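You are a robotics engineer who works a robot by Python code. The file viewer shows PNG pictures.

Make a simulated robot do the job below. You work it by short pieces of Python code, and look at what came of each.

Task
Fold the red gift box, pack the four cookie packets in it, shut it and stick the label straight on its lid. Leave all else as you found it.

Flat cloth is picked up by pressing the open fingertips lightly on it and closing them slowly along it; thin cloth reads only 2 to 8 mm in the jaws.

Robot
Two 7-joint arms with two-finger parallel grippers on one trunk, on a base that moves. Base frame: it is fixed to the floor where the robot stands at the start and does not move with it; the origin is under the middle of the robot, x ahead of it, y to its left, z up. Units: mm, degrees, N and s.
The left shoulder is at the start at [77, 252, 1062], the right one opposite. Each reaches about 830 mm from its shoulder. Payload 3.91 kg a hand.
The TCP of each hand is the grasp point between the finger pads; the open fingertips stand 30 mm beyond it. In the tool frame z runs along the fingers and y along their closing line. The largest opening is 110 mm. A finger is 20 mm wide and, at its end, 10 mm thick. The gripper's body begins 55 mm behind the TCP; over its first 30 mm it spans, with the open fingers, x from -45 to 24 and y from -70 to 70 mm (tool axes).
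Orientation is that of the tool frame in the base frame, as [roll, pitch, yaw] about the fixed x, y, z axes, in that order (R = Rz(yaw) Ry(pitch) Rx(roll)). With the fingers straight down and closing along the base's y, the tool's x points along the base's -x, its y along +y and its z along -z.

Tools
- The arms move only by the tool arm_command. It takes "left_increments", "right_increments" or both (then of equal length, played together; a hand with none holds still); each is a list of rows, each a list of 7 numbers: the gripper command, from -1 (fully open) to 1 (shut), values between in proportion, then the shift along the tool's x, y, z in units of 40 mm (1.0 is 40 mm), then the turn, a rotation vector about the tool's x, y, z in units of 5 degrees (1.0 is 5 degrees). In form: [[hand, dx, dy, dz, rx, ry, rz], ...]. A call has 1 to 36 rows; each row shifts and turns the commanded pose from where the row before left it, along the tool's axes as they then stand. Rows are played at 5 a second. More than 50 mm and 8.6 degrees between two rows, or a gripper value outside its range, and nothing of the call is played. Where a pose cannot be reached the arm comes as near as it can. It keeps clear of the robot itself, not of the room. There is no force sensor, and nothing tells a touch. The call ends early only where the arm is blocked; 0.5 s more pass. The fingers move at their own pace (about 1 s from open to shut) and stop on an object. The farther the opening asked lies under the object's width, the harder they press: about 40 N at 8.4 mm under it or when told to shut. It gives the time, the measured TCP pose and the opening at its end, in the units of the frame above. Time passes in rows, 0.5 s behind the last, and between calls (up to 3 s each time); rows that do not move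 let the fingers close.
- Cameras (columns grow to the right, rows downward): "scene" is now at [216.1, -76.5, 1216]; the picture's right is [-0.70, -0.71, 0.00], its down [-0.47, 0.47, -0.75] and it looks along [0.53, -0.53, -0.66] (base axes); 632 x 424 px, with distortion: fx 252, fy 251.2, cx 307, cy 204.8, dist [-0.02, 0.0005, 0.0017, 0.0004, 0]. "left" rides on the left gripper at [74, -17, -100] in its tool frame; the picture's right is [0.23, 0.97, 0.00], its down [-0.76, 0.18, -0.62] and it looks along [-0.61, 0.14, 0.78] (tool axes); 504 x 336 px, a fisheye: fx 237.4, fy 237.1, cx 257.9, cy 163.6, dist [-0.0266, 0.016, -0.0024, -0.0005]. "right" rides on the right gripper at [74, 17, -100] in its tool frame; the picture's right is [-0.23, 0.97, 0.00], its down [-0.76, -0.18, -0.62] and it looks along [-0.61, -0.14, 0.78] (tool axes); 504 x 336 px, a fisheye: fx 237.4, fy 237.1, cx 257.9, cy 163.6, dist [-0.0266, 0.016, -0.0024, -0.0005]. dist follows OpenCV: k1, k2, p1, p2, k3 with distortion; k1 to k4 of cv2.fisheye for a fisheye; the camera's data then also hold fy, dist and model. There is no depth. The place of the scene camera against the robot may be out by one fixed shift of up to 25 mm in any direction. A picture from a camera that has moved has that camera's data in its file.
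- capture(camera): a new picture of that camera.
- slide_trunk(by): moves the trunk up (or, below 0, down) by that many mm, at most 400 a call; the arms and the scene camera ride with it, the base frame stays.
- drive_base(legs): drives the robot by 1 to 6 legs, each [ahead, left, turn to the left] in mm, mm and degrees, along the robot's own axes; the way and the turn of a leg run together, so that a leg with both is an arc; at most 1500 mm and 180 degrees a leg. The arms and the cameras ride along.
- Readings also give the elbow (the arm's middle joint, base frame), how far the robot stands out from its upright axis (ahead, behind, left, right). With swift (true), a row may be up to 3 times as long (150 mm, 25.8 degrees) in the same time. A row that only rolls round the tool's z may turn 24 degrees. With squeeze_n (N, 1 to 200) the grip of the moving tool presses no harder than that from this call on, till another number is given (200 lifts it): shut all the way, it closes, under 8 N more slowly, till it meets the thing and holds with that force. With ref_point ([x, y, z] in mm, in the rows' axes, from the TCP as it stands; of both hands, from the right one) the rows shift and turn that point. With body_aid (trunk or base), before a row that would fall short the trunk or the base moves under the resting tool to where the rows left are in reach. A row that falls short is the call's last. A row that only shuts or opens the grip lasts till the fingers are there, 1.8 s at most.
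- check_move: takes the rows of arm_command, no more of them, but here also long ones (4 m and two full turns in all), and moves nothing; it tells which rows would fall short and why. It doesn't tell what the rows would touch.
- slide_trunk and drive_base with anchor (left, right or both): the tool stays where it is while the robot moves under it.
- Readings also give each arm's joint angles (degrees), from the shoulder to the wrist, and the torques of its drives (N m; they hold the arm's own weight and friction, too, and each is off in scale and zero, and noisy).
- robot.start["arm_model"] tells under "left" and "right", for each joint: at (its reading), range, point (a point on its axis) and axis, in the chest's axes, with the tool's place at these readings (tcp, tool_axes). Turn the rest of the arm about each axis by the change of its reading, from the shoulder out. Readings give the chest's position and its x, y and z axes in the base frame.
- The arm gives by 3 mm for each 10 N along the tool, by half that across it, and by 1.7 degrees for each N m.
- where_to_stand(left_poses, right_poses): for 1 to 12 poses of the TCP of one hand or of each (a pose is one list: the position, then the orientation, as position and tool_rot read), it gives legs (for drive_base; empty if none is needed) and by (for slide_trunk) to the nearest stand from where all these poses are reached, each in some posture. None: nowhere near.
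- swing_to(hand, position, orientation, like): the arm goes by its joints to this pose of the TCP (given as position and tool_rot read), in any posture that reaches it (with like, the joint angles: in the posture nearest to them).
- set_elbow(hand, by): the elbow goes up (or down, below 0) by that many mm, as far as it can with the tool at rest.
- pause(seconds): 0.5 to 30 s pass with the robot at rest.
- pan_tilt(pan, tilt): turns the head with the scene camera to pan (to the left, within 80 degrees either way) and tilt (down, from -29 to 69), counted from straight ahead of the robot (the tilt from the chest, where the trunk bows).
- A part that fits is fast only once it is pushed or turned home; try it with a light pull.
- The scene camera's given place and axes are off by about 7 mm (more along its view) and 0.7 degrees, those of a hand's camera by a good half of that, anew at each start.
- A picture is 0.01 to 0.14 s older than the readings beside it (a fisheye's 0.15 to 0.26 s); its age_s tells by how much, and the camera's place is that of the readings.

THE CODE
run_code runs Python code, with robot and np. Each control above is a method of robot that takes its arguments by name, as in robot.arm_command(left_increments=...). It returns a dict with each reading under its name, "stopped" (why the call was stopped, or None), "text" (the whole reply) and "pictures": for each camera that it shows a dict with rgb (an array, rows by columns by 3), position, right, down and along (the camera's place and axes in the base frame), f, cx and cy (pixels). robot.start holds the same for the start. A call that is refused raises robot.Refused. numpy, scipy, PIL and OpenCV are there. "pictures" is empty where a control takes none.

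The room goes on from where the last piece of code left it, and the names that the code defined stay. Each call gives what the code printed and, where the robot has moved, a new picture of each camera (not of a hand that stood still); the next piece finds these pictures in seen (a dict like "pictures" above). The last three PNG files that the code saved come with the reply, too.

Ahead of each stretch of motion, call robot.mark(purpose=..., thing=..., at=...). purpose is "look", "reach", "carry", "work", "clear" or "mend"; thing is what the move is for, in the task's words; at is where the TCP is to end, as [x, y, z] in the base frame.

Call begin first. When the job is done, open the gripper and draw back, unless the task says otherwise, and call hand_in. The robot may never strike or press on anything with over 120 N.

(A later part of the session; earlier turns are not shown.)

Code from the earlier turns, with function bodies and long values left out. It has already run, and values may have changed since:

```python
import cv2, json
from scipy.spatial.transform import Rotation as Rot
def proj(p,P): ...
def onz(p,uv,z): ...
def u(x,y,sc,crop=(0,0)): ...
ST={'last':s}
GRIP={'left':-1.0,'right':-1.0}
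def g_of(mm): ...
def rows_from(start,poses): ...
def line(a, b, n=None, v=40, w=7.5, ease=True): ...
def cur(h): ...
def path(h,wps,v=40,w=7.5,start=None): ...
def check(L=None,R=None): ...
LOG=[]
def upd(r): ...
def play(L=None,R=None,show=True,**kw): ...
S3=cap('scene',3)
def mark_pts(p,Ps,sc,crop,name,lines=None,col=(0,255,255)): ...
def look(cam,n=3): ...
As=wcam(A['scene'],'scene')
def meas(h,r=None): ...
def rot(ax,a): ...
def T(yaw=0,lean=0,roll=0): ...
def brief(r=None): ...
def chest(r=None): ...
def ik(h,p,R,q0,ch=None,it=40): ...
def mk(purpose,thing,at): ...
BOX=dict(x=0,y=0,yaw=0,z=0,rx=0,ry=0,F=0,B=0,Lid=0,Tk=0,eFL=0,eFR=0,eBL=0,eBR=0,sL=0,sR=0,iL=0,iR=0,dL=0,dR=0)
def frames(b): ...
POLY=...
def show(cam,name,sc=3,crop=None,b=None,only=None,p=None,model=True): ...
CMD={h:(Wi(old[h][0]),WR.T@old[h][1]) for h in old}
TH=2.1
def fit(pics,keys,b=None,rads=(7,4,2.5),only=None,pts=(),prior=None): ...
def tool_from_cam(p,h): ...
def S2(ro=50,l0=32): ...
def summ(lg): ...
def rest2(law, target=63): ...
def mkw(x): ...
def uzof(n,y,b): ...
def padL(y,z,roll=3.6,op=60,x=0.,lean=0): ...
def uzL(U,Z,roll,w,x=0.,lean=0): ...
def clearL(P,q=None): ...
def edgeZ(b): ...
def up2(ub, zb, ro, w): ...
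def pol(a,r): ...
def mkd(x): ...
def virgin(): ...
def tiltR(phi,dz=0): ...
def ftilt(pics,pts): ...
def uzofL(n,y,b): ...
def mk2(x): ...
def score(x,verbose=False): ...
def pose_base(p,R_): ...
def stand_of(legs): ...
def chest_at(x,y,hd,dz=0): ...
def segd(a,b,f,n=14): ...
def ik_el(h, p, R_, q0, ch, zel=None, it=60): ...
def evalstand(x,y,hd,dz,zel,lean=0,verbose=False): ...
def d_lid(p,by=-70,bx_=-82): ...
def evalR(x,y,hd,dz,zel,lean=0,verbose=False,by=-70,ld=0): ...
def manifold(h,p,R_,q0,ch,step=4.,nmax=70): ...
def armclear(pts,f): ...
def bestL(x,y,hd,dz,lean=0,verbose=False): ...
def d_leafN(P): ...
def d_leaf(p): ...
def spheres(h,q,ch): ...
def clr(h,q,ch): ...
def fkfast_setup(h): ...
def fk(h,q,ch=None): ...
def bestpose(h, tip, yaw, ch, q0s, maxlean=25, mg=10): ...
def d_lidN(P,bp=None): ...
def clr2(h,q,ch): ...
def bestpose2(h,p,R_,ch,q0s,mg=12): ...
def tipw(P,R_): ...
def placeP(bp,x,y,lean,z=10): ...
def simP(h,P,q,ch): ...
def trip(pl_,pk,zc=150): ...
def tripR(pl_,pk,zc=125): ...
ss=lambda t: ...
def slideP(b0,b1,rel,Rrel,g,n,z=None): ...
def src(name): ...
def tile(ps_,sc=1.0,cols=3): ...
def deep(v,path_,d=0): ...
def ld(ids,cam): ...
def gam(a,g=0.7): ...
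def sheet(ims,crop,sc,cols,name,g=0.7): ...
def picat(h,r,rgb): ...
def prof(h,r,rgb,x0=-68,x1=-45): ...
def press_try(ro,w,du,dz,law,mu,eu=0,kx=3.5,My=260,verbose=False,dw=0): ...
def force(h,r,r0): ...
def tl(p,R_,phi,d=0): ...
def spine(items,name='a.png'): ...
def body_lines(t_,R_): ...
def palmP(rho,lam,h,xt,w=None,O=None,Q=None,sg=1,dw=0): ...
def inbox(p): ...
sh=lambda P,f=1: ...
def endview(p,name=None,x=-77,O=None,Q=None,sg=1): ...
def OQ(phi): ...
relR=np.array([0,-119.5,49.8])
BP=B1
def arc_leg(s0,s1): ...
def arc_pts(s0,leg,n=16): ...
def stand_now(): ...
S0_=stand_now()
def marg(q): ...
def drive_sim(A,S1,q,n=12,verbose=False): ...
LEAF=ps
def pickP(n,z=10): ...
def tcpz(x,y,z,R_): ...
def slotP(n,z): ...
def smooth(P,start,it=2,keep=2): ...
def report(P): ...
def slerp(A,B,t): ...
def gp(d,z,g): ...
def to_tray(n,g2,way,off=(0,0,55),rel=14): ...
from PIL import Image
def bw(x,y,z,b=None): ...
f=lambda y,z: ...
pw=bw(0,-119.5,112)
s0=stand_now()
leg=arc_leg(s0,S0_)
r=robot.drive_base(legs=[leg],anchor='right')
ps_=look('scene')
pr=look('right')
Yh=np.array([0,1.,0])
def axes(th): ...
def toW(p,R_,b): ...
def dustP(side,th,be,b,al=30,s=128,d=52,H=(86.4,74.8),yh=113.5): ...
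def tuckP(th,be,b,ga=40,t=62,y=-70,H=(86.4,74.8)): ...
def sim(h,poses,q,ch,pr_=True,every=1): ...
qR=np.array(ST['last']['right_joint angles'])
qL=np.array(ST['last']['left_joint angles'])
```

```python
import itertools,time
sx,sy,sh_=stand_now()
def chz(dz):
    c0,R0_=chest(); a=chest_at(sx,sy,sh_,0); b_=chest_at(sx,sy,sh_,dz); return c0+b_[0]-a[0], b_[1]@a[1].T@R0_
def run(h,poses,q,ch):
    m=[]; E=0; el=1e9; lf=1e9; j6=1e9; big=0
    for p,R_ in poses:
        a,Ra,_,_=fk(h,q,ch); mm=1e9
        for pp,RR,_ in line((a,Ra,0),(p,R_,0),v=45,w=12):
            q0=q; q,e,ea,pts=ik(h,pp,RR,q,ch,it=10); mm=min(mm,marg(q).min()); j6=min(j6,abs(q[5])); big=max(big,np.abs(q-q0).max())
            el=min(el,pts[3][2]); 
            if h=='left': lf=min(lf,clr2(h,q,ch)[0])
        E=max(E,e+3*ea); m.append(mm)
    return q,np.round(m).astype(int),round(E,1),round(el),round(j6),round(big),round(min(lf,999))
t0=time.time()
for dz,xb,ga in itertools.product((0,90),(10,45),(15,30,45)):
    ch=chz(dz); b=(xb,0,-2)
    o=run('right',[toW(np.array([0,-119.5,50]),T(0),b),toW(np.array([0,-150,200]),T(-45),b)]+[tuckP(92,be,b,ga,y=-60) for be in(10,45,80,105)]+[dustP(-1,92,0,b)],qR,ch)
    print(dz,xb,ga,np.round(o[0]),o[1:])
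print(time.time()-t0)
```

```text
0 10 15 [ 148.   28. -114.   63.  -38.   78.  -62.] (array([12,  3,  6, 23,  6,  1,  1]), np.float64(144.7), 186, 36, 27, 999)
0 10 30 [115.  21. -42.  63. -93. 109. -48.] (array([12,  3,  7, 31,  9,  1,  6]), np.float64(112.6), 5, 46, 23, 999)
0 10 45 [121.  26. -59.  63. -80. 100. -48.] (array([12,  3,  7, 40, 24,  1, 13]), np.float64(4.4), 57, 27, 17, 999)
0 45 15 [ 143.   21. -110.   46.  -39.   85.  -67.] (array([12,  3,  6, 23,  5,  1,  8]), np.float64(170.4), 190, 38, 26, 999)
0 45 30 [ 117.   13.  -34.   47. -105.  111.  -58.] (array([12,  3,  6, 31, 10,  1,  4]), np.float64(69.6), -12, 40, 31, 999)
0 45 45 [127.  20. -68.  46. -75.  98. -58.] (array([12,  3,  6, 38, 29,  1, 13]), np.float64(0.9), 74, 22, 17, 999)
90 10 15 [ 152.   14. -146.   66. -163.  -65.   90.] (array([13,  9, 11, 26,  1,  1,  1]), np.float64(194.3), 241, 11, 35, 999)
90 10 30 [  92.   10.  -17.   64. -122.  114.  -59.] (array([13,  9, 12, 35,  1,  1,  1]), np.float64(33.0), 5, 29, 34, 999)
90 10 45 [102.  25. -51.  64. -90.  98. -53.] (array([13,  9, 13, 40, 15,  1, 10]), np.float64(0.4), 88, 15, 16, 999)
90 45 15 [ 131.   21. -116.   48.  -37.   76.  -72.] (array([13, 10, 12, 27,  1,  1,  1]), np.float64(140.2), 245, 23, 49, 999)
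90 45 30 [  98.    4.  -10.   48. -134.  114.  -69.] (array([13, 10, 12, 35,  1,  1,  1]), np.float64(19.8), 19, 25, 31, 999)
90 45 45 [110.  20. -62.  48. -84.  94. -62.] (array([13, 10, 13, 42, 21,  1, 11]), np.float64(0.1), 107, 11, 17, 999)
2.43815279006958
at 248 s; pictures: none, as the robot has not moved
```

```python
for dz,xb,ga in itertools.product((-40,0),(20,45),(45,52,60)):
    ch=chz(dz); b=(xb,0,-2)
    o=run('right',[toW(np.array([0,-119.5,50]),T(0),b),toW(np.array([0,-170,200]),T(-45,-10),b)]+[tuckP(92,be,b,ga,t=58,y=-85) for be in(5,45,80,100)]+[dustP(-1,92,0,b)],qR,ch)
    print(dz,xb,ga,np.round(o[0]),o[1:])
q1=np.array([127.,20,-68,50,-75,98,-58]); 
for dz,xe,al in itertools.product((-40,0,60),(90,130),(25,32)):
    ch=chz(dz); xb=25
    def seq(side): return [dustP(side,92,be,(xb+(xe-xb)*t,0,-2),al) for be,t in((0,0),(45,0.1),(97,0.3))]+[dustP(side,th,97,(xb+(xe-xb)*t,0,-2),al) for th,t in((70,0.65),(50,0.9),(32,1))]
    o=run('right',seq(-1),q1,ch); print(dz,xe,al,'R',np.round(o[0]),o[1:])
    o=run('left',[(np.array([-100,260,260.]),T(45,-15))]+seq(1),qL,ch); print(dz,xe,al,'L',np.round(o[0]),o[1:])
```

```text
-40 20 45 [139.  26. -81.  56. -61.  94. -53.] (array([10,  1,  5, 34, 26,  4, 19]), np.float64(0.5), 109, 27, 17, 999)
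-40 20 52 [138.  26. -78.  56. -64.  96. -52.] (array([10,  1,  5, 37, 30, 25, 19]), np.float64(0.5), 110, 19, 14, 999)
-40 20 60 [134.  25. -70.  56. -70.  99. -51.] (array([10,  1,  5, 41, 34, 32, 16]), np.float64(0.5), 106, 17, 16, 999)
-40 45 45 [140.  20. -83.  43. -61.  97. -60.] (array([11,  1,  4, 32, 32,  7, 18]), np.float64(1.6), 109, 24, 18, 999)
-40 45 52 [138.  20. -77.  43. -66.  98. -59.] (array([11,  1,  4, 35, 35, 32, 17]), np.float64(1.6), 113, 16, 17, 999)
-40 45 60 [136.  19. -72.  43. -70. 100. -58.] (array([11,  1,  4, 39, 40, 38, 15]), np.float64(1.6), 94, 20, 19, 999)
0 20 45 [130.  27. -76.  59. -67.  93. -53.] (array([12,  3,  7, 35, 26,  1, 15]), np.float64(0.0), 109, 24, 17, 999)
0 20 52 [128.  27. -72.  59. -70.  95. -52.] (array([12,  3,  6, 39, 29, 24, 20]), np.float64(0.0), 115, 16, 14, 999)
0 20 60 [125.  26. -66.  59. -75.  97. -51.] (array([12,  3,  7, 42, 34, 33, 18]), np.float64(0.0), 109, 17, 21, 999)
0 45 45 [131.  21. -77.  46. -68.  95. -59.] (array([12,  3,  6, 34, 32,  6, 19]), np.float64(0.0), 109, 22, 17, 999)
0 45 52 [128.  21. -70.  46. -73.  97. -58.] (array([12,  3,  6, 37, 35, 33, 18]), np.float64(0.0), 119, 14, 16, 999)
0 45 60 [127.  20. -67.  46. -76.  98. -58.] (array([12,  3,  6, 40, 40, 39, 17]), np.float64(0.0), 95, 21, 22, 999)
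-40 90 25 R [ 144.   23. -121.  126. -163.   96.  126.] (array([12, 17, 17, 22, 19,  1]), np.float64(27.7), 225, 89, 18, 999)
-40 90 25 L [ 155.   19. -134.  128. -163.   91.  138.] (array([ 4,  8, 12,  5,  1,  2,  1]), np.float64(1.0), 234, 65, 17, 41)
-40 90 32 R [ 151.   14. -133.  125. -163.   99.  140.] (array([15, 21, 19, 23, 10,  1]), np.float64(27.4), 219, 84, 24, 999)
-40 90 32 L [ 157.   12. -141.  127. -163.   97.  148.] (array([ 4,  9, 12,  4,  1,  4,  1]), np.float64(13.4), 234, 63, 17, 22)
-40 130 25 R [ 142.   23. -120.  118. -163.   89.  123.] (array([12, 17, 18, 24, 18,  1]), np.float64(33.0), 225, 85, 18, 999)
-40 130 25 L [ 155.   19. -135.  120. -163.   84.  137.] (array([ 4,  8, 12,  6,  2,  4,  1]), np.float64(5.3), 234, 62, 18, 41)
-40 130 32 R [ 150.   14. -134.  117. -163.   92.  139.] (array([15, 21, 20, 24,  9,  1]), np.float64(33.3), 219, 84, 24, 999)
-40 130 32 L [ 157.   12. -143.  119. -163.   90.  148.] (array([ 4,  9, 12,  4,  2,  5,  1]), np.float64(19.0), 234, 63, 18, 22)
0 90 25 R [ 141.   17. -130.  123. -163.   95.  135.] (array([16, 21, 19, 24, 13,  1]), np.float64(34.5), 257, 87, 23, 999)
0 90 25 L [ 151.   12. -142.  125. -163.   91.  148.] (array([ 8, 13, 18, 10,  4,  6,  1]), np.float64(7.5), 280, 59, 19, 46)
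0 90 32 R [ 147.    7. -141.  121. -163.   99.  149.] (array([19, 25, 21, 25,  3,  1]), np.float64(22.3), 247, 80, 25, 999)
0 90 32 L [ 151.    6. -146.  123. -163.   98.  156.] (array([ 8, 13, 18,  8,  5,  8,  1]), np.float64(7.7), 280, 58, 19, 27)
0 130 25 R [ 140.   18. -129.  115. -163.   88.  133.] (array([16, 21, 20, 26, 12,  1]), np.float64(39.8), 252, 84, 23, 999)
0 130 25 L [ 150.   12. -142.  117. -163.   84.  147.] (array([ 8, 13, 19, 11,  6,  7,  1]), np.float64(12.7), 280, 57, 19, 46)
0 130 32 R [ 146.    7. -142.  113. -163.   92.  148.] (array([19, 25, 22, 26,  3,  1]), np.float64(28.3), 245, 80, 26, 999)
0 130 32 L [ 150.    6. -146.  116. -163.   90.  155.] (array([ 8, 13, 18,  9,  6,  9,  1]), np.float64(14.5), 280, 58, 19, 27)
60 90 25 R [ 136.    7. -142.  116. -163.   93.  150.] (array([19, 26, 23, 28,  4,  1]), np.float64(28.9), 279, 81, 26, 999)
60 90 25 L [ 140.    6. -146.  119. -163.   92.  156.] (array([10, 19, 28, 19, 14, 10,  1]), np.float64(16.1), 339, 55, 20, 55)
60 90 32 R [ 137.   -1. -146.  114. -163.   99.  158.] (array([19, 31, 24, 25,  1,  1]), np.float64(21.2), 280, 74, 23, 999)
60 90 32 L [ 138.    2. -146.  117. -163.   99.  160.] (array([10, 20, 27, 17, 14,  8,  1]), np.float64(36.0), 338, 52, 20, 37)
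60 130 25 R [ 135.    8. -142.  109. -163.   86.  147.] (array([19, 26, 24, 29,  4,  1]), np.float64(35.0), 276, 81, 27, 999)
60 130 25 L [ 140.    6. -146.  111. -163.   85.  154.] (array([10, 19, 28, 20, 15, 10,  1]), np.float64(19.6), 339, 53, 20, 55)
60 130 32 R [ 137.   -0. -146.  107. -163.   92.  157.] (array([19, 31, 25, 25,  1,  1]), np.float64(24.3), 280, 74, 23, 999)
60 130 32 L [ 138.    3. -146.  109. -163.   92.  158.] (array([10, 20, 28, 18, 13,  7,  1]), np.float64(40.1), 338, 52, 20, 37)
at 248 s; pictures: none, as the robot has not moved
```

```python
print(type(As),type(S3),type(LEAF))
for nm,p in(('As',As),('S3',S3),('now',ps_)):
    try: print(nm,np.round(p['position']),np.round(proj(p,[[190,-290,85]]),0))
    except Exception as e: print(nm,e)
def crop_at(p,P,w,h,sc,name):
    c=proj(p,[P])[0]; x0,y0=int(c[0]-w/2),int(c[1]-h/2); cr=(max(0,x0),max(0,y0),min(p['rgb'].shape[1],x0+w),min(p['rgb'].shape[0],y0+h)); mark_pts(p,[],sc,cr,name); print(cr); return cr
crop_at(As,[190,-290,60],130,100,8,'a.png'); crop_at(S3,[190,-290,60],130,100,8,'b.png')
Image.fromarray(LEAF['rgb'] if isinstance(LEAF,dict) else LEAF).resize((1264,848),Image.LANCZOS).save('c.png')
```

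```text
<class 'dict'> <class 'dict'> <class 'dict'>
As [-284.   12.  372.] [[441. 140.]]
S3 [ 212.  -31. 1183.] [[368. 315.]]
now [-288.   14.  373.] [[439. 139.]]
(371, 99, 501, 199)
(302, 265, 432, 365)
at 248 s; pictures: a.png, b.png, c.png
```

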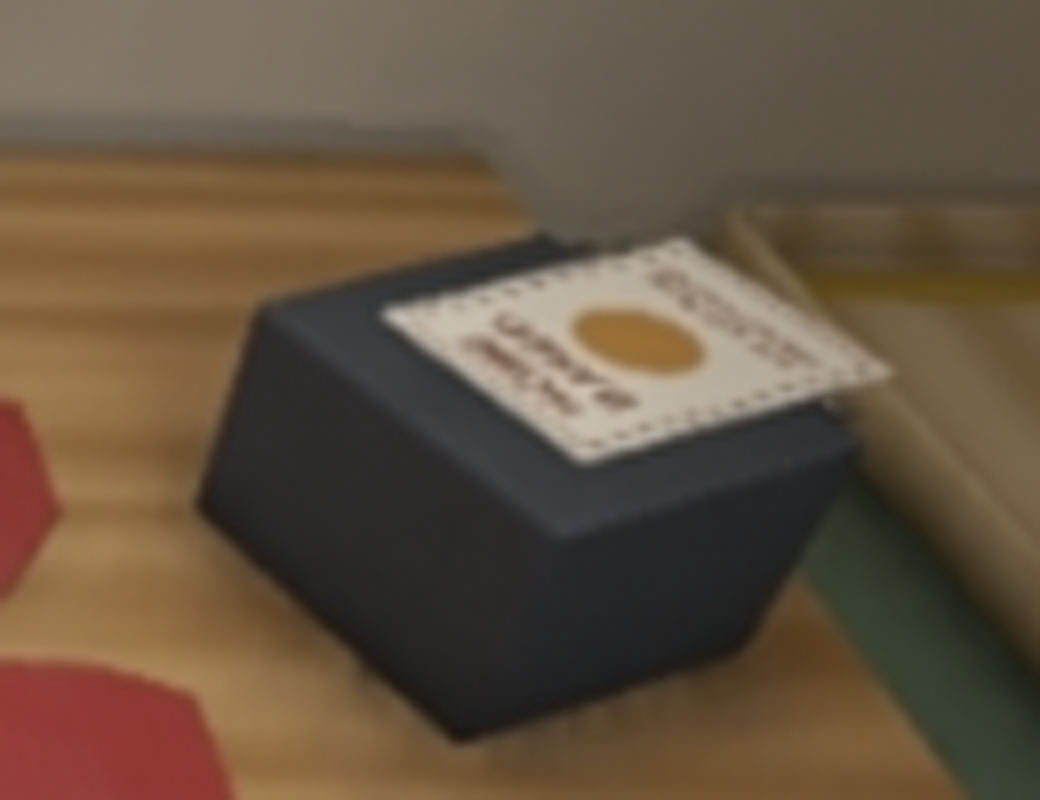

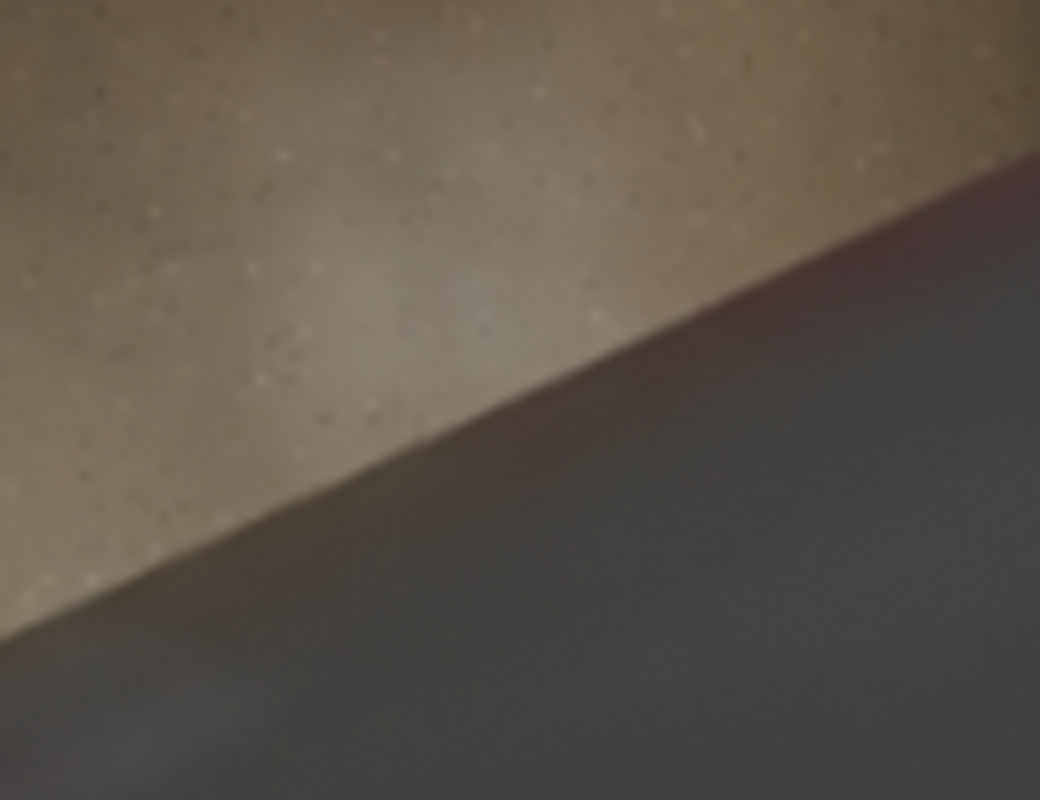

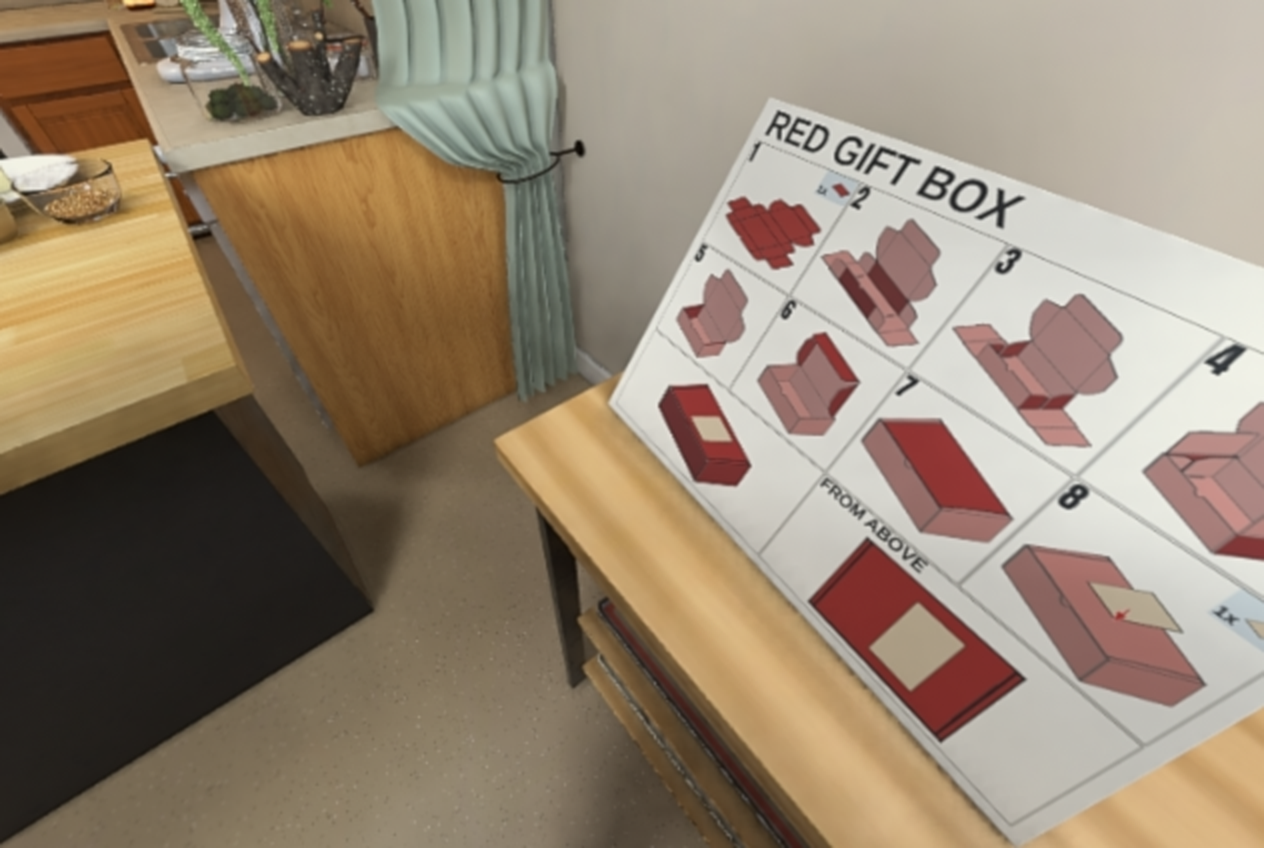

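```python
cr=(371,99)
U=lambda x,y:u(x,y,8,cr)
bot=[(197,503),(458,745),(745,648)]; top=[(258,305),(560,537),(858,440),(545,235)]; lab=[(380,314),(583,466),(892,372),(680,238)]
Bp=np.array([onz(As,U(*q),0) for q in bot]); print(np.round(Bp,1))
for z in(60,70,75,80):
    print(z,np.round([onz(As,U(*q),z)[:2] for q in top],0).tolist()); Lp=np.array([onz(As,U(*q),z+1) for q in lab]); print('  ',np.round(Lp[:,:2]).tolist(),np.round([np.linalg.norm(Lp[i]-Lp[(i+1)%4]) for i in range(4)]),np.round([np.degrees(np.arctan2(*(Lp[(i+1)%4]-Lp[i])[1::-1])) for i in range(4)]))
```

```text
[[ 227.8 -221.1    0. ]
 [ 116.3 -264.     0. ]
 [ 157.7 -364.     0. ]]
60 [[245.0, -228.0], [131.0, -275.0], [176.0, -377.0], [288.0, -332.0]]
   [[238.0, -263.0], [161.0, -293.0], [209.0, -403.0], [285.0, -374.0]] [ 83. 120.  82. 121.] [-159.  -67.   21.  113.]
70 [[228.0, -221.0], [118.0, -266.0], [161.0, -364.0], [270.0, -321.0]]
   [[222.0, -254.0], [147.0, -283.0], [193.0, -390.0], [267.0, -362.0]] [ 80. 116.  79. 117.] [-159.  -67.   21.  113.]
75 [[219.0, -217.0], [111.0, -261.0], [154.0, -358.0], [260.0, -316.0]]
   [[213.0, -249.0], [140.0, -278.0], [185.0, -383.0], [258.0, -355.0]] [ 79. 114.  78. 115.] [-159.  -67.   21.  113.]
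80 [[211.0, -213.0], [104.0, -256.0], [146.0, -352.0], [251.0, -310.0]]
   [[205.0, -245.0], [133.0, -273.0], [177.0, -376.0], [248.0, -349.0]] [ 77. 112.  76. 113.] [-159.  -67.   21.  113.]
at 248 s; pictures: none, as the robot has not moved
```

```python
bf=fit([ps_,pr],['x','y','yaw','F','B','Lid'],rads=(5,3),only=['base','F','B','Lid','Tk','dL','sR','sL'])
print(tool_from_cam(pr,'right')[0],CMD['right'][0])
ch=chest(); B2=(45,-25,-2.)
DP=dict(al=28,s=137.6,d=57.8)
sim('right',[toW(np.array([0,-119.5,50]),T(0),B2),toW(np.array([0,-135,130]),T(-10,0,10),B2),toW(np.array([30,-200,260]),T(-60,-35),B2)]+[tuckP(92,be,B2,52,t=61,y=-105.6) for be in(0,45,80,98)]+[dustP(-1,92,be,B2,**DP) for be in(0,50,99)]+[dustP(-1,th,99,B2,**DP) for th in(70,50,44,40)],qR,ch)
sim('left',[(np.array([-110,270,240.]),T(35,-15))]+[dustP(1,92,be,B2,**DP) for be in(0,50,99)]+[dustP(1,th,99,B2,**DP) for th in(70,50,44,40,35)],qL,ch);
```

```text
{'x': (131.3, 0.1), 'y': (90.9, 0.1), 'yaw': (-24.7, 0.1), 'F': (85.2, 0.3), 'B': (85.8, 0.6), 'Lid': (-1.9, 0.8)} [269, 41] rms 1.00
[ 82.67 -18.51 112.19] [ 81.66 -18.92 112.6 ]
r 0 [  41. -144.   50.] [ 115.   26.  -77.   85.  -97.  100. -123.] err 0 marg 15 elb [-157. -376.  192.] wr [  41. -144.  240.] leaf 445
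r 1 [  40. -160.  130.] [ 119.   31.  -69.   87.  -90.  100. -115.] err 0 marg 15 elb [-169. -403.  218.] wr [  33. -192.  317.] leaf 479
r 2 [  68. -226.  260.] [138.  26. -83.  43. -53. 113. -88.] err 0 marg 2 elb [-167. -373.  311.] wr [ 119. -322.  416.] leaf 578
r 3 [ 135. -134.  291.] [136.  19. -80.  38. -44.  89. -62.] err 0 marg 26 elb [-153. -338.  307.] wr [ 134. -284.  408.] leaf 503
r 4 [  92. -132.  275.] [131.  45. -80.  92. -65.  45. -69.] err 0 marg 39 elb [-219. -469.  269.] wr [   7. -279.  360.] leaf 492
r 5 [  73. -132.  243.] [124.  54. -85. 109. -98.  14. -70.] err 0 marg 35 elb [-253. -504.  233.] wr [ -46. -277.  267.] leaf 489
r 6 [  72. -132.  224.] [ 106.   54.  -72.  111. -129.    5.  -63.] err 0 marg 33 elb [-257. -502.  172.] wr [ -49. -277.  212.] leaf 488
r 7 [ 130. -199.  212.] [139.  23. -97.  44. -52.  92. -66.] err 0 marg 23 elb [-161. -356.  314.] wr [ 133. -289.  380.] leaf 555
r 8 [  87. -177.  214.] [ 154.   36. -110.   86.  -66.   65.    6.] err 0 marg 16 elb [-219. -424.  365.] wr [  22. -232.  384.] leaf 517
r 9 [  75. -131.  214.] [ 159.   22. -114.   89.  -81.   74.   71.] err 0 marg 11 elb [-202. -352.  403.] wr [  -6. -114.  385.] leaf 425
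r 10 [  27. -129.  185.] [ 158.   29. -114.  117. -114.   74.  103.] err 0 marg 12 elb [-213. -391.  391.] wr [-112. -110.  312.] leaf 427
r 11 [  -4. -128.  144.] [ 153.   26. -123.  133. -145.   87.  129.] err 0 marg 11 elb [-192. -375.  369.] wr [-179. -108.  215.] leaf 431
r 12 [ -11. -128.  129.] [ 152.   22. -128.  134. -153.   92.  136.] err 0 marg 10 elb [-181. -356.  365.] wr [-192. -107.  183.] leaf 431
r 13 [ -14. -127.  120.] [ 153.   17. -134.  135. -157.   95.  144.] err 0 marg 7 elb [-175. -331.  371.] wr [-199. -107.  160.] leaf 432
l 0 [-110.  270.  240.] [155.  58. -95. 108. -51. 105. -86.] err 0 marg 10 elb [-261.  521.  329.] wr [-70. 298. 424.] leaf 112
l 1 [142. 143. 212.] [ 141.   21. -101.   45.  -48.   89.  -63.] err 0 marg 26 elb [-132.  339.  322.] wr [151. 232. 380.] leaf 64
l 2 [ 97. 124. 214.] [ 157.   31. -115.   86.  -63.   61.    8.] err 0 marg 13 elb [-183.  400.  382.] wr [ 37. 183. 384.] leaf 108
l 3 [ 83.  78. 214.] [ 160.   17. -116.   86.  -78.   73.   73.] err 0 marg 10 elb [-173.  321.  413.] wr [  0.  67. 385.] leaf 190
l 4 [ 34.  80. 185.] [ 159.   23. -115.  115. -112.   73.  106.] err 0 marg 11 elb [-177.  358.  402.] wr [-106.   71.  312.] leaf 181
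l 5 [  3.  81. 144.] [ 154.   19. -122.  130. -142.   88.  132.] err 0 marg 14 elb [-156.  334.  380.] wr [-173.   73.  215.] leaf 156
l 6 [ -4.  81. 129.] [ 151.   16. -126.  131. -149.   94.  138.] err 0 marg 13 elb [-146.  317.  368.] wr [-186.   74.  183.] leaf 146
l 7 [ -7.  81. 120.] [ 152.   12. -130.  132. -153.   97.  144.] err 0 marg 11 elb [-143.  296.  369.] wr [-193.   74.  160.] leaf 151
l 8 [-10.  81. 107.] [ 152.    6. -136.  131. -155.  102.  152.] err 0 marg 9 elb [-141.  263.  368.] wr [-199.   74.  131.] leaf 164
at 248 s; pictures: none, as the robot has not moved
```

```python
Bc=(130.3,90.5,-24.7); pg,Rg=toW(np.array([0,-119.5,49.8]),T(0),Bc); g=GRIP['right']
P=path('right',[(pg+[0,0,28],Rg,g,{'n':1}),(pg,Rg,g,{'n':1})])+[(pg,Rg,1.0)]*3
mk('reach','red gift box',pg)
r=play(None,P,squeeze_n=12)
if 5<r['right_opening']<14:
    P=slideP(Bc,B2,relR,T(0),1.0,9); print(check(None,P)['text'])
    mk('carry','red gift box',P[-1][0]); r=play(None,P)
BOX.update(x=B2[0],y=B2[1],yaw=B2[2],B=85.5,Lid=0)
ps_=look('scene'); pr=look('right')
bf=fit([ps_,pr],['x','y','yaw','F','B','Lid'],rads=(5,3),only=['base','F','B','Lid','Tk','dL','sR','sL'])
show('scene','a.png',2,p=ps_,b=bf); show('right','b.png',2,p=pr,model=False);
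```

```text
["right joints allow a turn about the tool's z of: [280.0, -70.0]"]
left pos [-198.6  334.   169.3] open 29.6 err [-0.4 -0.2  0.1] [0. 0. 0.] J [147.7, 80.9, -85.9, 137.8, -64.7, 106.1, -117.5] elb [-356.  582.  260.] tq [7.4, -4.66, 5.33, -2.06, 0.07, -0.15, -0.09]
right pos [ 79.3 -18.2  47.6] open 9.0 err [-1.1 -0.1 -2.2] [ 0.  -0.2 -0.2] J [116.8, 2.9, -76.9, 59.7, -101.3, 98.2, -101.9] elb [-128. -243.  196.] tq [21.52, -0.35, 6.54, 1.18, 0.0, -0.1, -0.03]
every row is in reach
["right joints allow a turn about the tool's z of: [300.0, -50.0]"]
left pos [-198.5  334.1  169.3] open 29.6 err [-0.3 -0.1  0.1] [0. 0. 0.] J [147.7, 80.9, -85.8, 137.8, -64.7, 106.1, -117.5] elb [-356.  582.  260.] tq [8.49, -5.17, 5.16, -1.44, 0.09, -0.16, -0.07]
right pos [  40.4 -144.7   49.3] open 9.0 err [-0.5 -0.3 -0.5] [-0.  -0.2  0.1] J [114.4, 26.4, -76.0, 85.7, -97.9, 99.7, -122.7] elb [-158. -377.  190.] tq [21.14, -0.51, 8.04, 0.42, -0.03, -0.06, 0.04]
{'x': (45.9, 0.1), 'y': (-25.1, 0.1), 'yaw': (-1.9, 0.1), 'F': (84.5, 0.3), 'B': (77.0, 0.7), 'Lid': (12.7, 0.7)} [266, 13] rms 1.07
at 253 s; pictures: scene, right, a.png, b.png
```

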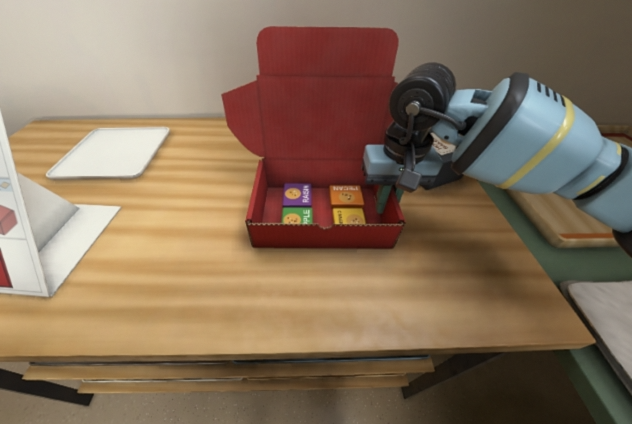

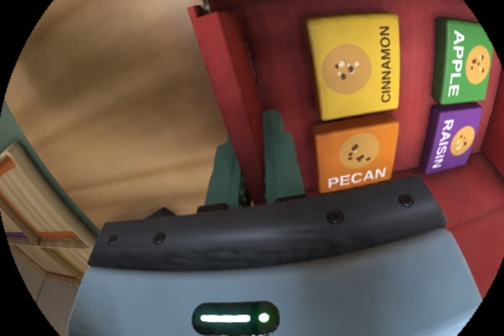

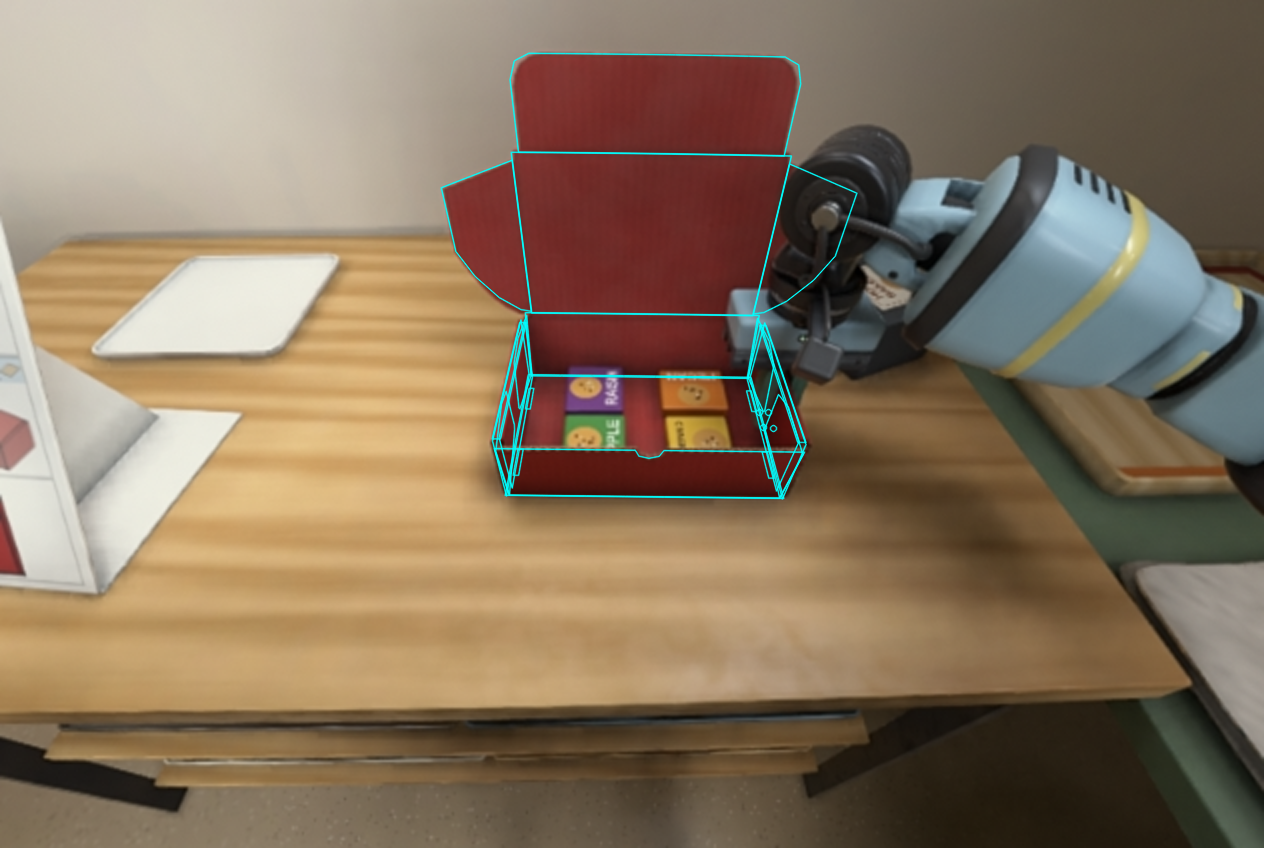

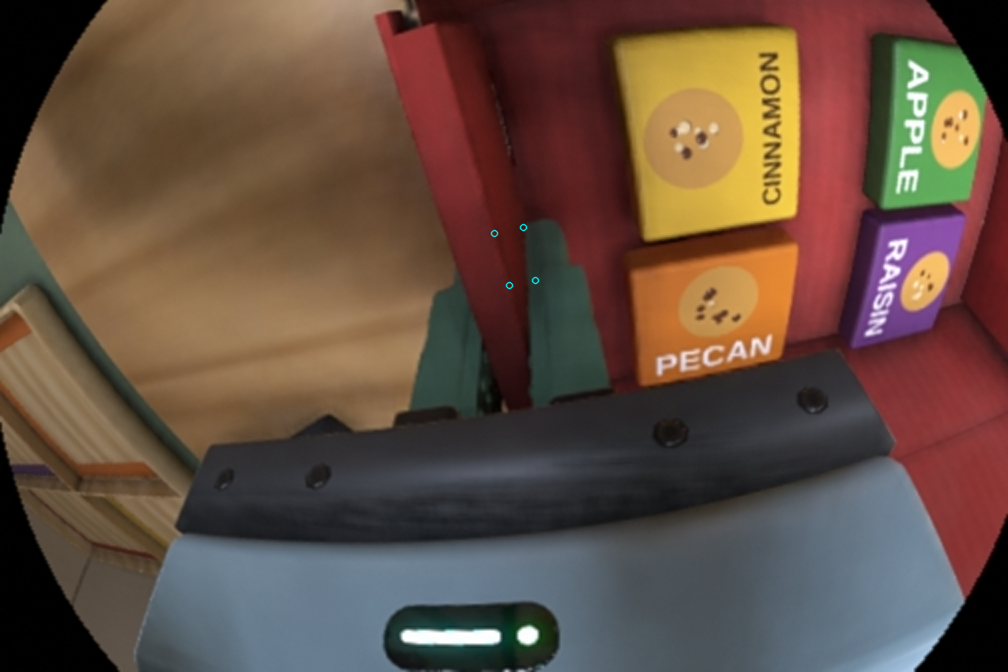

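```python
from matplotlib.path import Path as _MP
```

```text
Traceback (most recent call last):
  File "code236", line 1, in <module>
    from matplotlib.path import Path as _MP
ModuleNotFoundError: No module named 'matplotlib'
at 253 s; pictures: none, as the robot has not moved
```

```python
def panel_pts(n,step=5):
    P=np.array(POLY[n],float); out=[]
    for i in range(len(P)):
        a,c=P[i],P[(i+1)%len(P)]; out+=list(np.linspace(a,c,max(2,int(np.linalg.norm(c-a)/3))))
    for x in np.arange(P[:,0].min(),P[:,0].max(),step):
        for y in np.arange(P[:,1].min(),P[:,1].max(),step):
            if cv2.pointPolygonTest(P.astype(np.float32),(float(x),float(y)),False)>0: out.append([x,y])
    out=np.array(out); return np.c_[out,np.full(len(out),TH/2),np.ones(len(out))]
PPT={n:panel_pts(n) for n in ['F','B','Lid','Tk','dL','dR','sL','sR','iL','iR']}
def boxd(Q,lo,hi):
    d=np.maximum(np.array(lo)-Q,Q-np.array(hi)); return np.linalg.norm(np.maximum(d,0),axis=1)+np.minimum(d.max(1),0)
def hand_d(h,p,R_,o,X):
    Q=(X-p)@R_; A=Q.copy(); A[:,1]=np.abs(A[:,1]); sg=-1 if h=='left' else 1
    f=np.minimum(boxd(A,(-10,o/2,8),(10,o/2+10,30)),boxd(A,(-11,o/2,-55),(11,o/2+17,8)))
    b_=np.min([boxd(Q,(-45,-70,-85),(24,70,-55)),boxd(Q,(-48,-62,-130),(38,62,-85)),np.linalg.norm(Q-[0,0,-190],axis=1)-58,np.linalg.norm(Q-[0,0,-145],axis=1)-48,np.linalg.norm(Q-[74,17*sg,-107],axis=1)-28],0)
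    return f,b_
def hclear(h,P,bs,skip=(),verbose=False):
    best={}
    for i,(p,R_,g) in enumerate(P):
        b=bs[i] if isinstance(bs,list) else bs; M=frames(b); o=(1-g)*55
        for n,pts in PPT.items():
            f,b_=hand_d(h,np.array(p,float),R_,o,(pts@M[n].T)[:,:3])
            for k,v in(('f'+n,f.min()-1),('b'+n,b_.min()-1)):
                if k not in skip and v<best.get(k,(1e9,))[0]: best[k]=(round(float(v),1),i)
    return {k:v for k,v in sorted(best.items(),key=lambda kv:kv[1])[:6] if v[0]<40}
def spl(h,wps,n,start=None,ease=True):
    # smooth path through waypoints (p,R,g), n rows, even pace in the tighter of shift and turn
    from scipy.interpolate import PchipInterpolator as PC, CubicSpline as CS
    from scipy.spatial.transform import RotationSpline
    a=[start or cur(h)]+list(wps); d=[max(np.linalg.norm(np.array(a[i+1][0])-a[i][0])/44,np.degrees(Rot.from_matrix(a[i][1].T@a[i+1][1]).magnitude())/7.8,1e-3) for i in range(len(a)-1)]
    t=np.r_[0,np.cumsum(d)]; fp=PC(t,np.array([q[0] for q in a],float)); fr=RotationSpline(t,Rot.from_matrix([q[1] for q in a]))
    from scipy.spatial.transform import Slerp
    fr=Slerp(t,Rot.from_matrix([q[1] for q in a]))
    n=n or int(np.ceil(t[-1]))+1; w=np.ones(n)
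    if ease and n>3: w[0]=0.65; w[-1]=0.55
    s=np.cumsum(w)/w.sum()*t[-1]; s[-1]=t[-1]
    return [(fp(x),fr(x).as_matrix(),float(np.interp(x,t,[q[2] for q in a]))) for x in s]
def steps(h,P,start=None):
    r=np.array(rows_from(start or CMD[h],P)); return np.round([np.linalg.norm(r[:,1:4],axis=1).max()*40,np.linalg.norm(r[:,4:],axis=1).max()*5],1)
def back(pose,d): return (pose[0]-pose[1][:,2]*d,pose[1])
def simrep(h,P,q=None):
    o=simP(h,P,np.array(ST['last'][h+'_joint angles']) if q is None else q,chest()); print(h,len(P),'steps',steps(h,P) if q is None else '','err %.1f'%max(k[1] for k in o),'marg %.0f'%min(marg(k[0]).min() for k in o),'leaf %.0f'%min(k[2][0] for k in o),'minJ6 %.0f'%min(abs(k[0][5]) for k in o),'end',np.round(o[-1][0])); return o
BOX.update(x=45.9,y=-25.1,yaw=-1.9,B=84,Lid=2); B2=(45.9,-25.1,-1.9); H0=(87.7,74.6)
go=g_of(44); TP=dict(ga=46,t=61,y=-104)
gL=dustP(1,94,0,B2,H=H0,**DP); gR=tuckP(94,0,B2,H=H0,**TP)
PL=spl('left',[(np.array([-110,275,240.]),T(30,-10),go),(np.array([40,215,285.]),T(66,-22),go),(*back(gL,52),go)],None)
p,R_,g=cur('right'); g30=g_of(26)
PR=[(p,R_,g30),(p+[0,0,8],R_,g30)]; PR+=spl('right',[(p+[0,-1,68],R_,g30),(p+[2,-35,165],T(-32,-16),go),(p+[35,-50,262],T(-72,-38),go),(*back(gR,52),go)],None,start=PR[-1])
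n=max(len(PL),len(PR)); PL=spl('left',[(np.array([-110,275,240.]),T(30,-10),go),(np.array([40,215,285.]),T(66,-22),go),(*back(gL,52),go)],n)
for h,P in(('left',PL),('right',PR)): simrep(h,P); print(hclear(h,P,BOX))
print(check(PL,PR)['text'])
```

```text
left 18 steps [31.1  5.4] err 0.0 marg 8 leaf 87 minJ6 100 end [ 142.    9. -104.   16.  -45.  104.  -74.]
{'fdL': (35.1, 17)}
right 18 steps [36.1  7.4] err 24.1 marg 2 leaf 445 minJ6 99 end [143.  16. -87.  26. -42.  99. -64.]
{'fsR': (8.4, 0), 'fiR': (8.8, 2), 'bTk': (15.9, 7), 'bLid': (21.7, 6), 'fTk': (22.8, 16), 'bdR': (26.7, 6)}
right hand would fall short: row 17, 18 (row 17: the arm is stretched; short by 15.0 mm and 3.0 degrees; no clear posture reaches the last pose from here; it does with the base 100.0 mm ahead and 0.0 to the left; it does with the tool turned by [12.0, -22.0, -17.0] degrees about the base axes; with body_aid the robot looks for a place from which the rows are in reach)
at 253 s; pictures: scene
```

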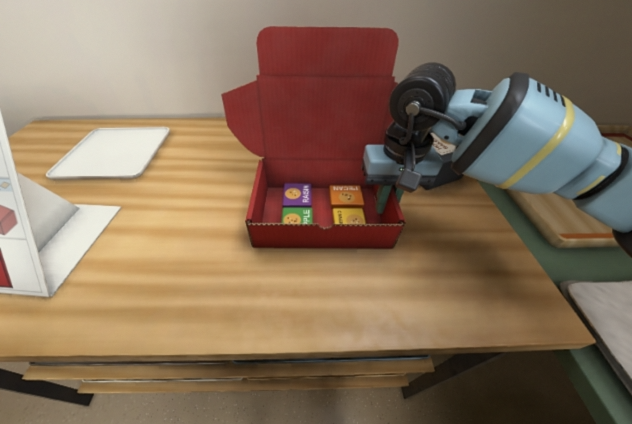

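```python
def tiltY(pose,de,b=None,about=15):
    b=b or B2; ax=rot('z',b[2])@Yh; Q=Rot.from_rotvec(-ax*np.radians(de)).as_matrix(); c=pose[0]+pose[1][:,2]*about
    return c+Q@(pose[0]-c),Q@pose[1]
aL=tiltY(back(gL,46),9,about=30); aR=tiltY(back(tuckP(93,0,B2,H=H0,**TP),44),14,about=30)
PR=[(p,R_,g30),(p+[0,0,8],R_,g30)]; PR+=spl('right',[(p+[-2,-1,68],R_,g30),(p+[-4,-32,160],T(-30,-12,0),go),(p+[28,-42,245],slerp(T(-30,-12),aR[1],0.7),go),(*aR,go)],None,start=PR[-1])
PL=spl('left',[(np.array([-110,275,235.]),T(30,-8),go),(np.array([40,212,275.]),slerp(T(30,-8),aL[1],0.65),go),(*aL,go)],len(PR))
for h,P in(('left',PL),('right',PR)): simrep(h,P); print(hclear(h,P,BOX))
print(check(PL,PR)['text'])
```

```text
left 17 steps [34.3  5.7] err 0.0 marg 8 leaf 73 minJ6 88 end [144.  24. -99.  47. -52.  88. -65.]
{'fdL': (27.8, 16)}
right 17 steps [37.2  7.7] err 0.0 marg 4 leaf 445 minJ6 87 end [139.  24. -76.  44. -55.  87. -66.]
{'fsR': (8.4, 0), 'fiR': (8.8, 2), 'fTk': (15.4, 15), 'bTk': (23.3, 7), 'bsR': (28.2, 0), 'biR': (28.3, 0)}
every row is in reach
at 253 s; pictures: scene
```

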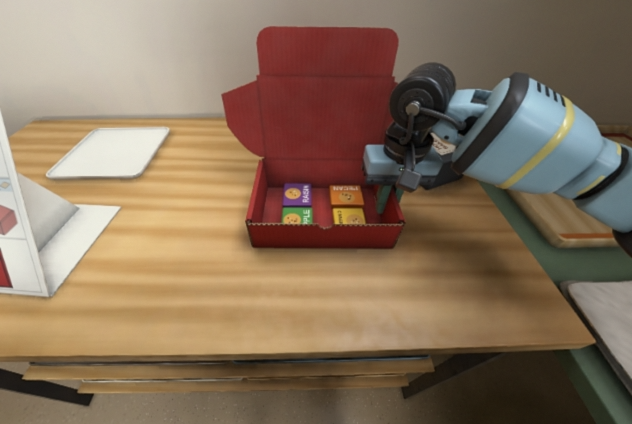

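```python
mk('reach','lid flaps of the red gift box',PR[-1][0])
r=play(PL,PR)
ps_=look('scene'); pr=look('right'); pl=look('left')
show('scene','a.png',2,p=ps_); show('right','b.png',2,p=pr,only=['Lid','Tk','dL','dR','B','F']); show('left','c.png',2,p=pl,only=['Lid','Tk','dL','dR','B','F']);
```

```text
["left joints allow a turn about the tool's z of: [110.0, -250.0]", "right joints allow a turn about the tool's z of: [250.0, -110.0]"]
left pos [147.4 164.6 251.4] open 43.5 err [-0.8  0.1 -0.9] [ 0.1 -0.  -0. ] J [141.1, 24.8, -91.5, 48.5, -58.1, 89.3, -63.0] elb [-137.  362.  327.] tq [21.9, -0.99, 5.66, -0.89, 0.46, -0.38, -0.09]
right pos [ 136.6 -162.5  319.1] open 43.9 err [-0.3  1.3 -1.9] [-0.1  0.1  0. ] J [139.6, 24.5, -79.8, 45.4, -52.4, 85.4, -66.1] elb [-167. -365.  324.] tq [20.92, -0.45, 5.54, 0.0, 0.51, -0.65, -0.02]
at 257 s; pictures: scene, right, left, a.png, b.png, c.png
```

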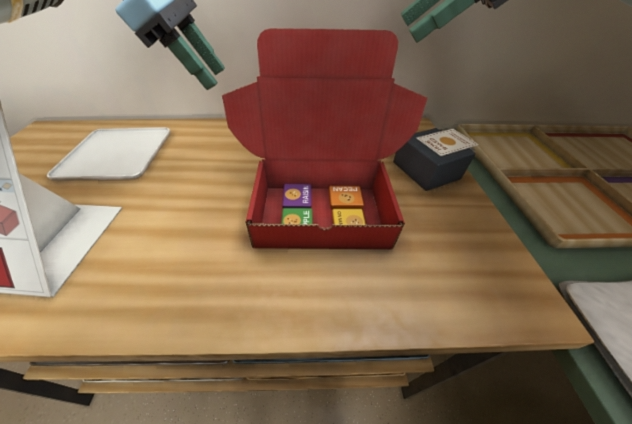

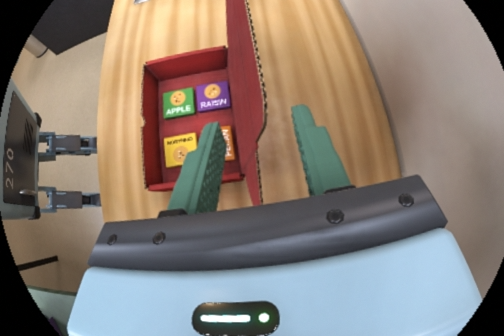

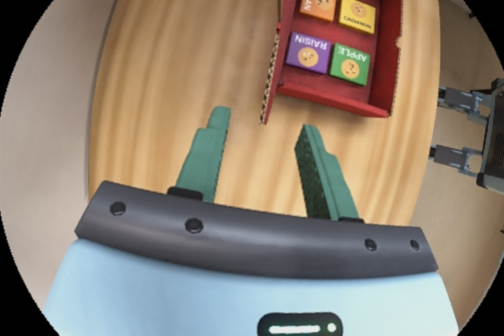

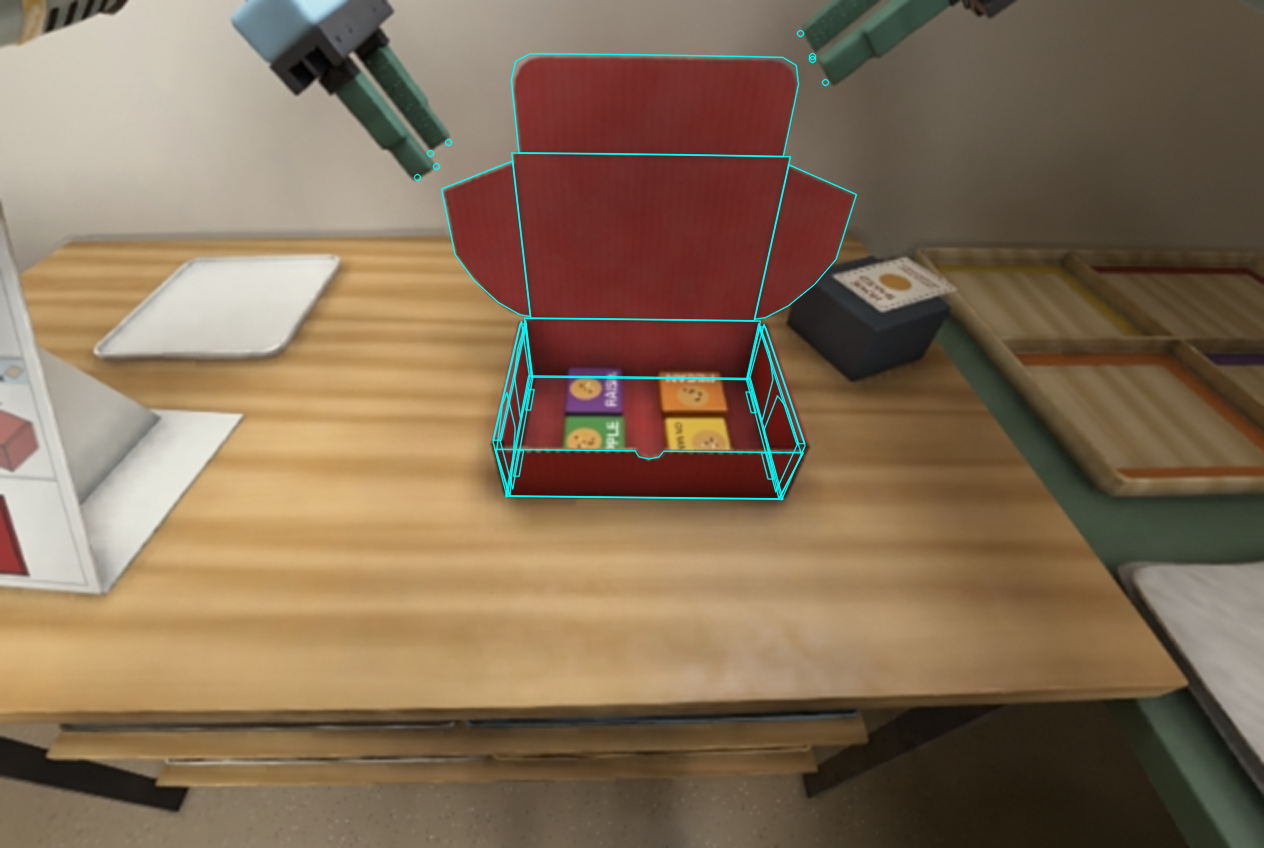

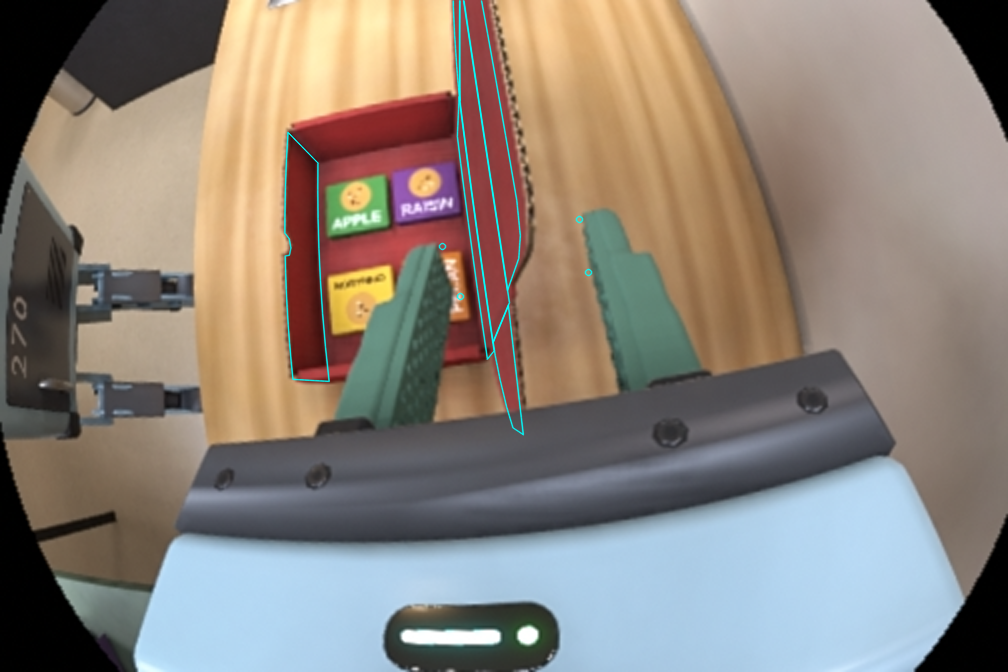

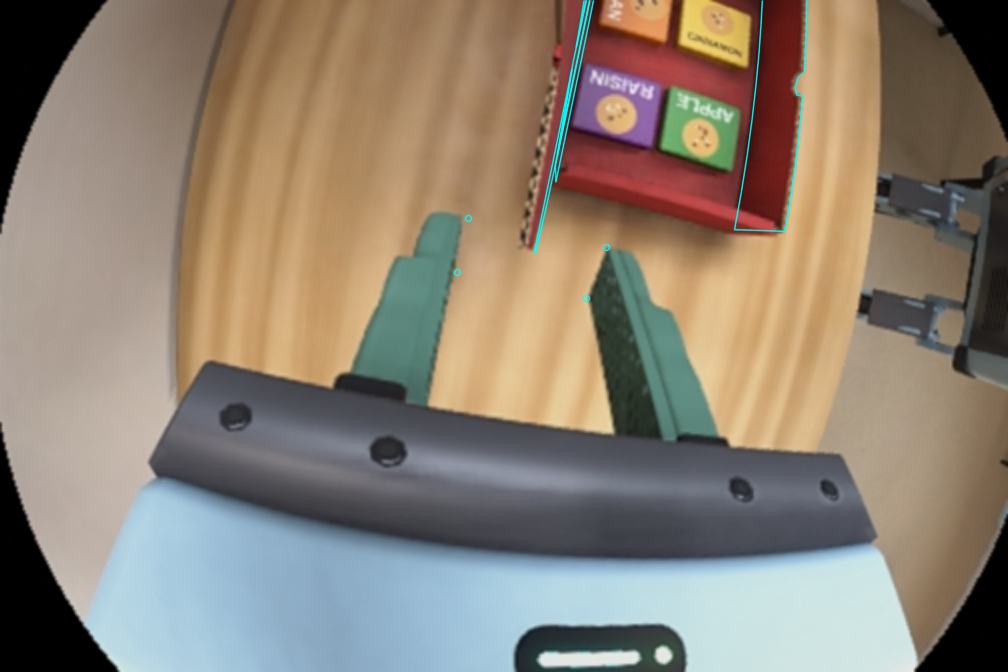

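```python
PA=dict(s=ps_,l=pl,r=pr)
mark_pts(ps_,[],5,(205,15,445,175),'a.png'); mark_pts(pl,[],6,(230,0,410,140),'b.png'); mark_pts(pr,[],4,(130,0,330,230),'c.png')
print(tool_from_cam(pl,'left')[0]-CMD['left'][0],tool_from_cam(pr,'right')[0]-CMD['right'][0])
```

```text
[-0.26  1.28 -0.5 ] [ 0.77  1.52 -1.58]
at 257 s; pictures: a.png, b.png, c.png
```

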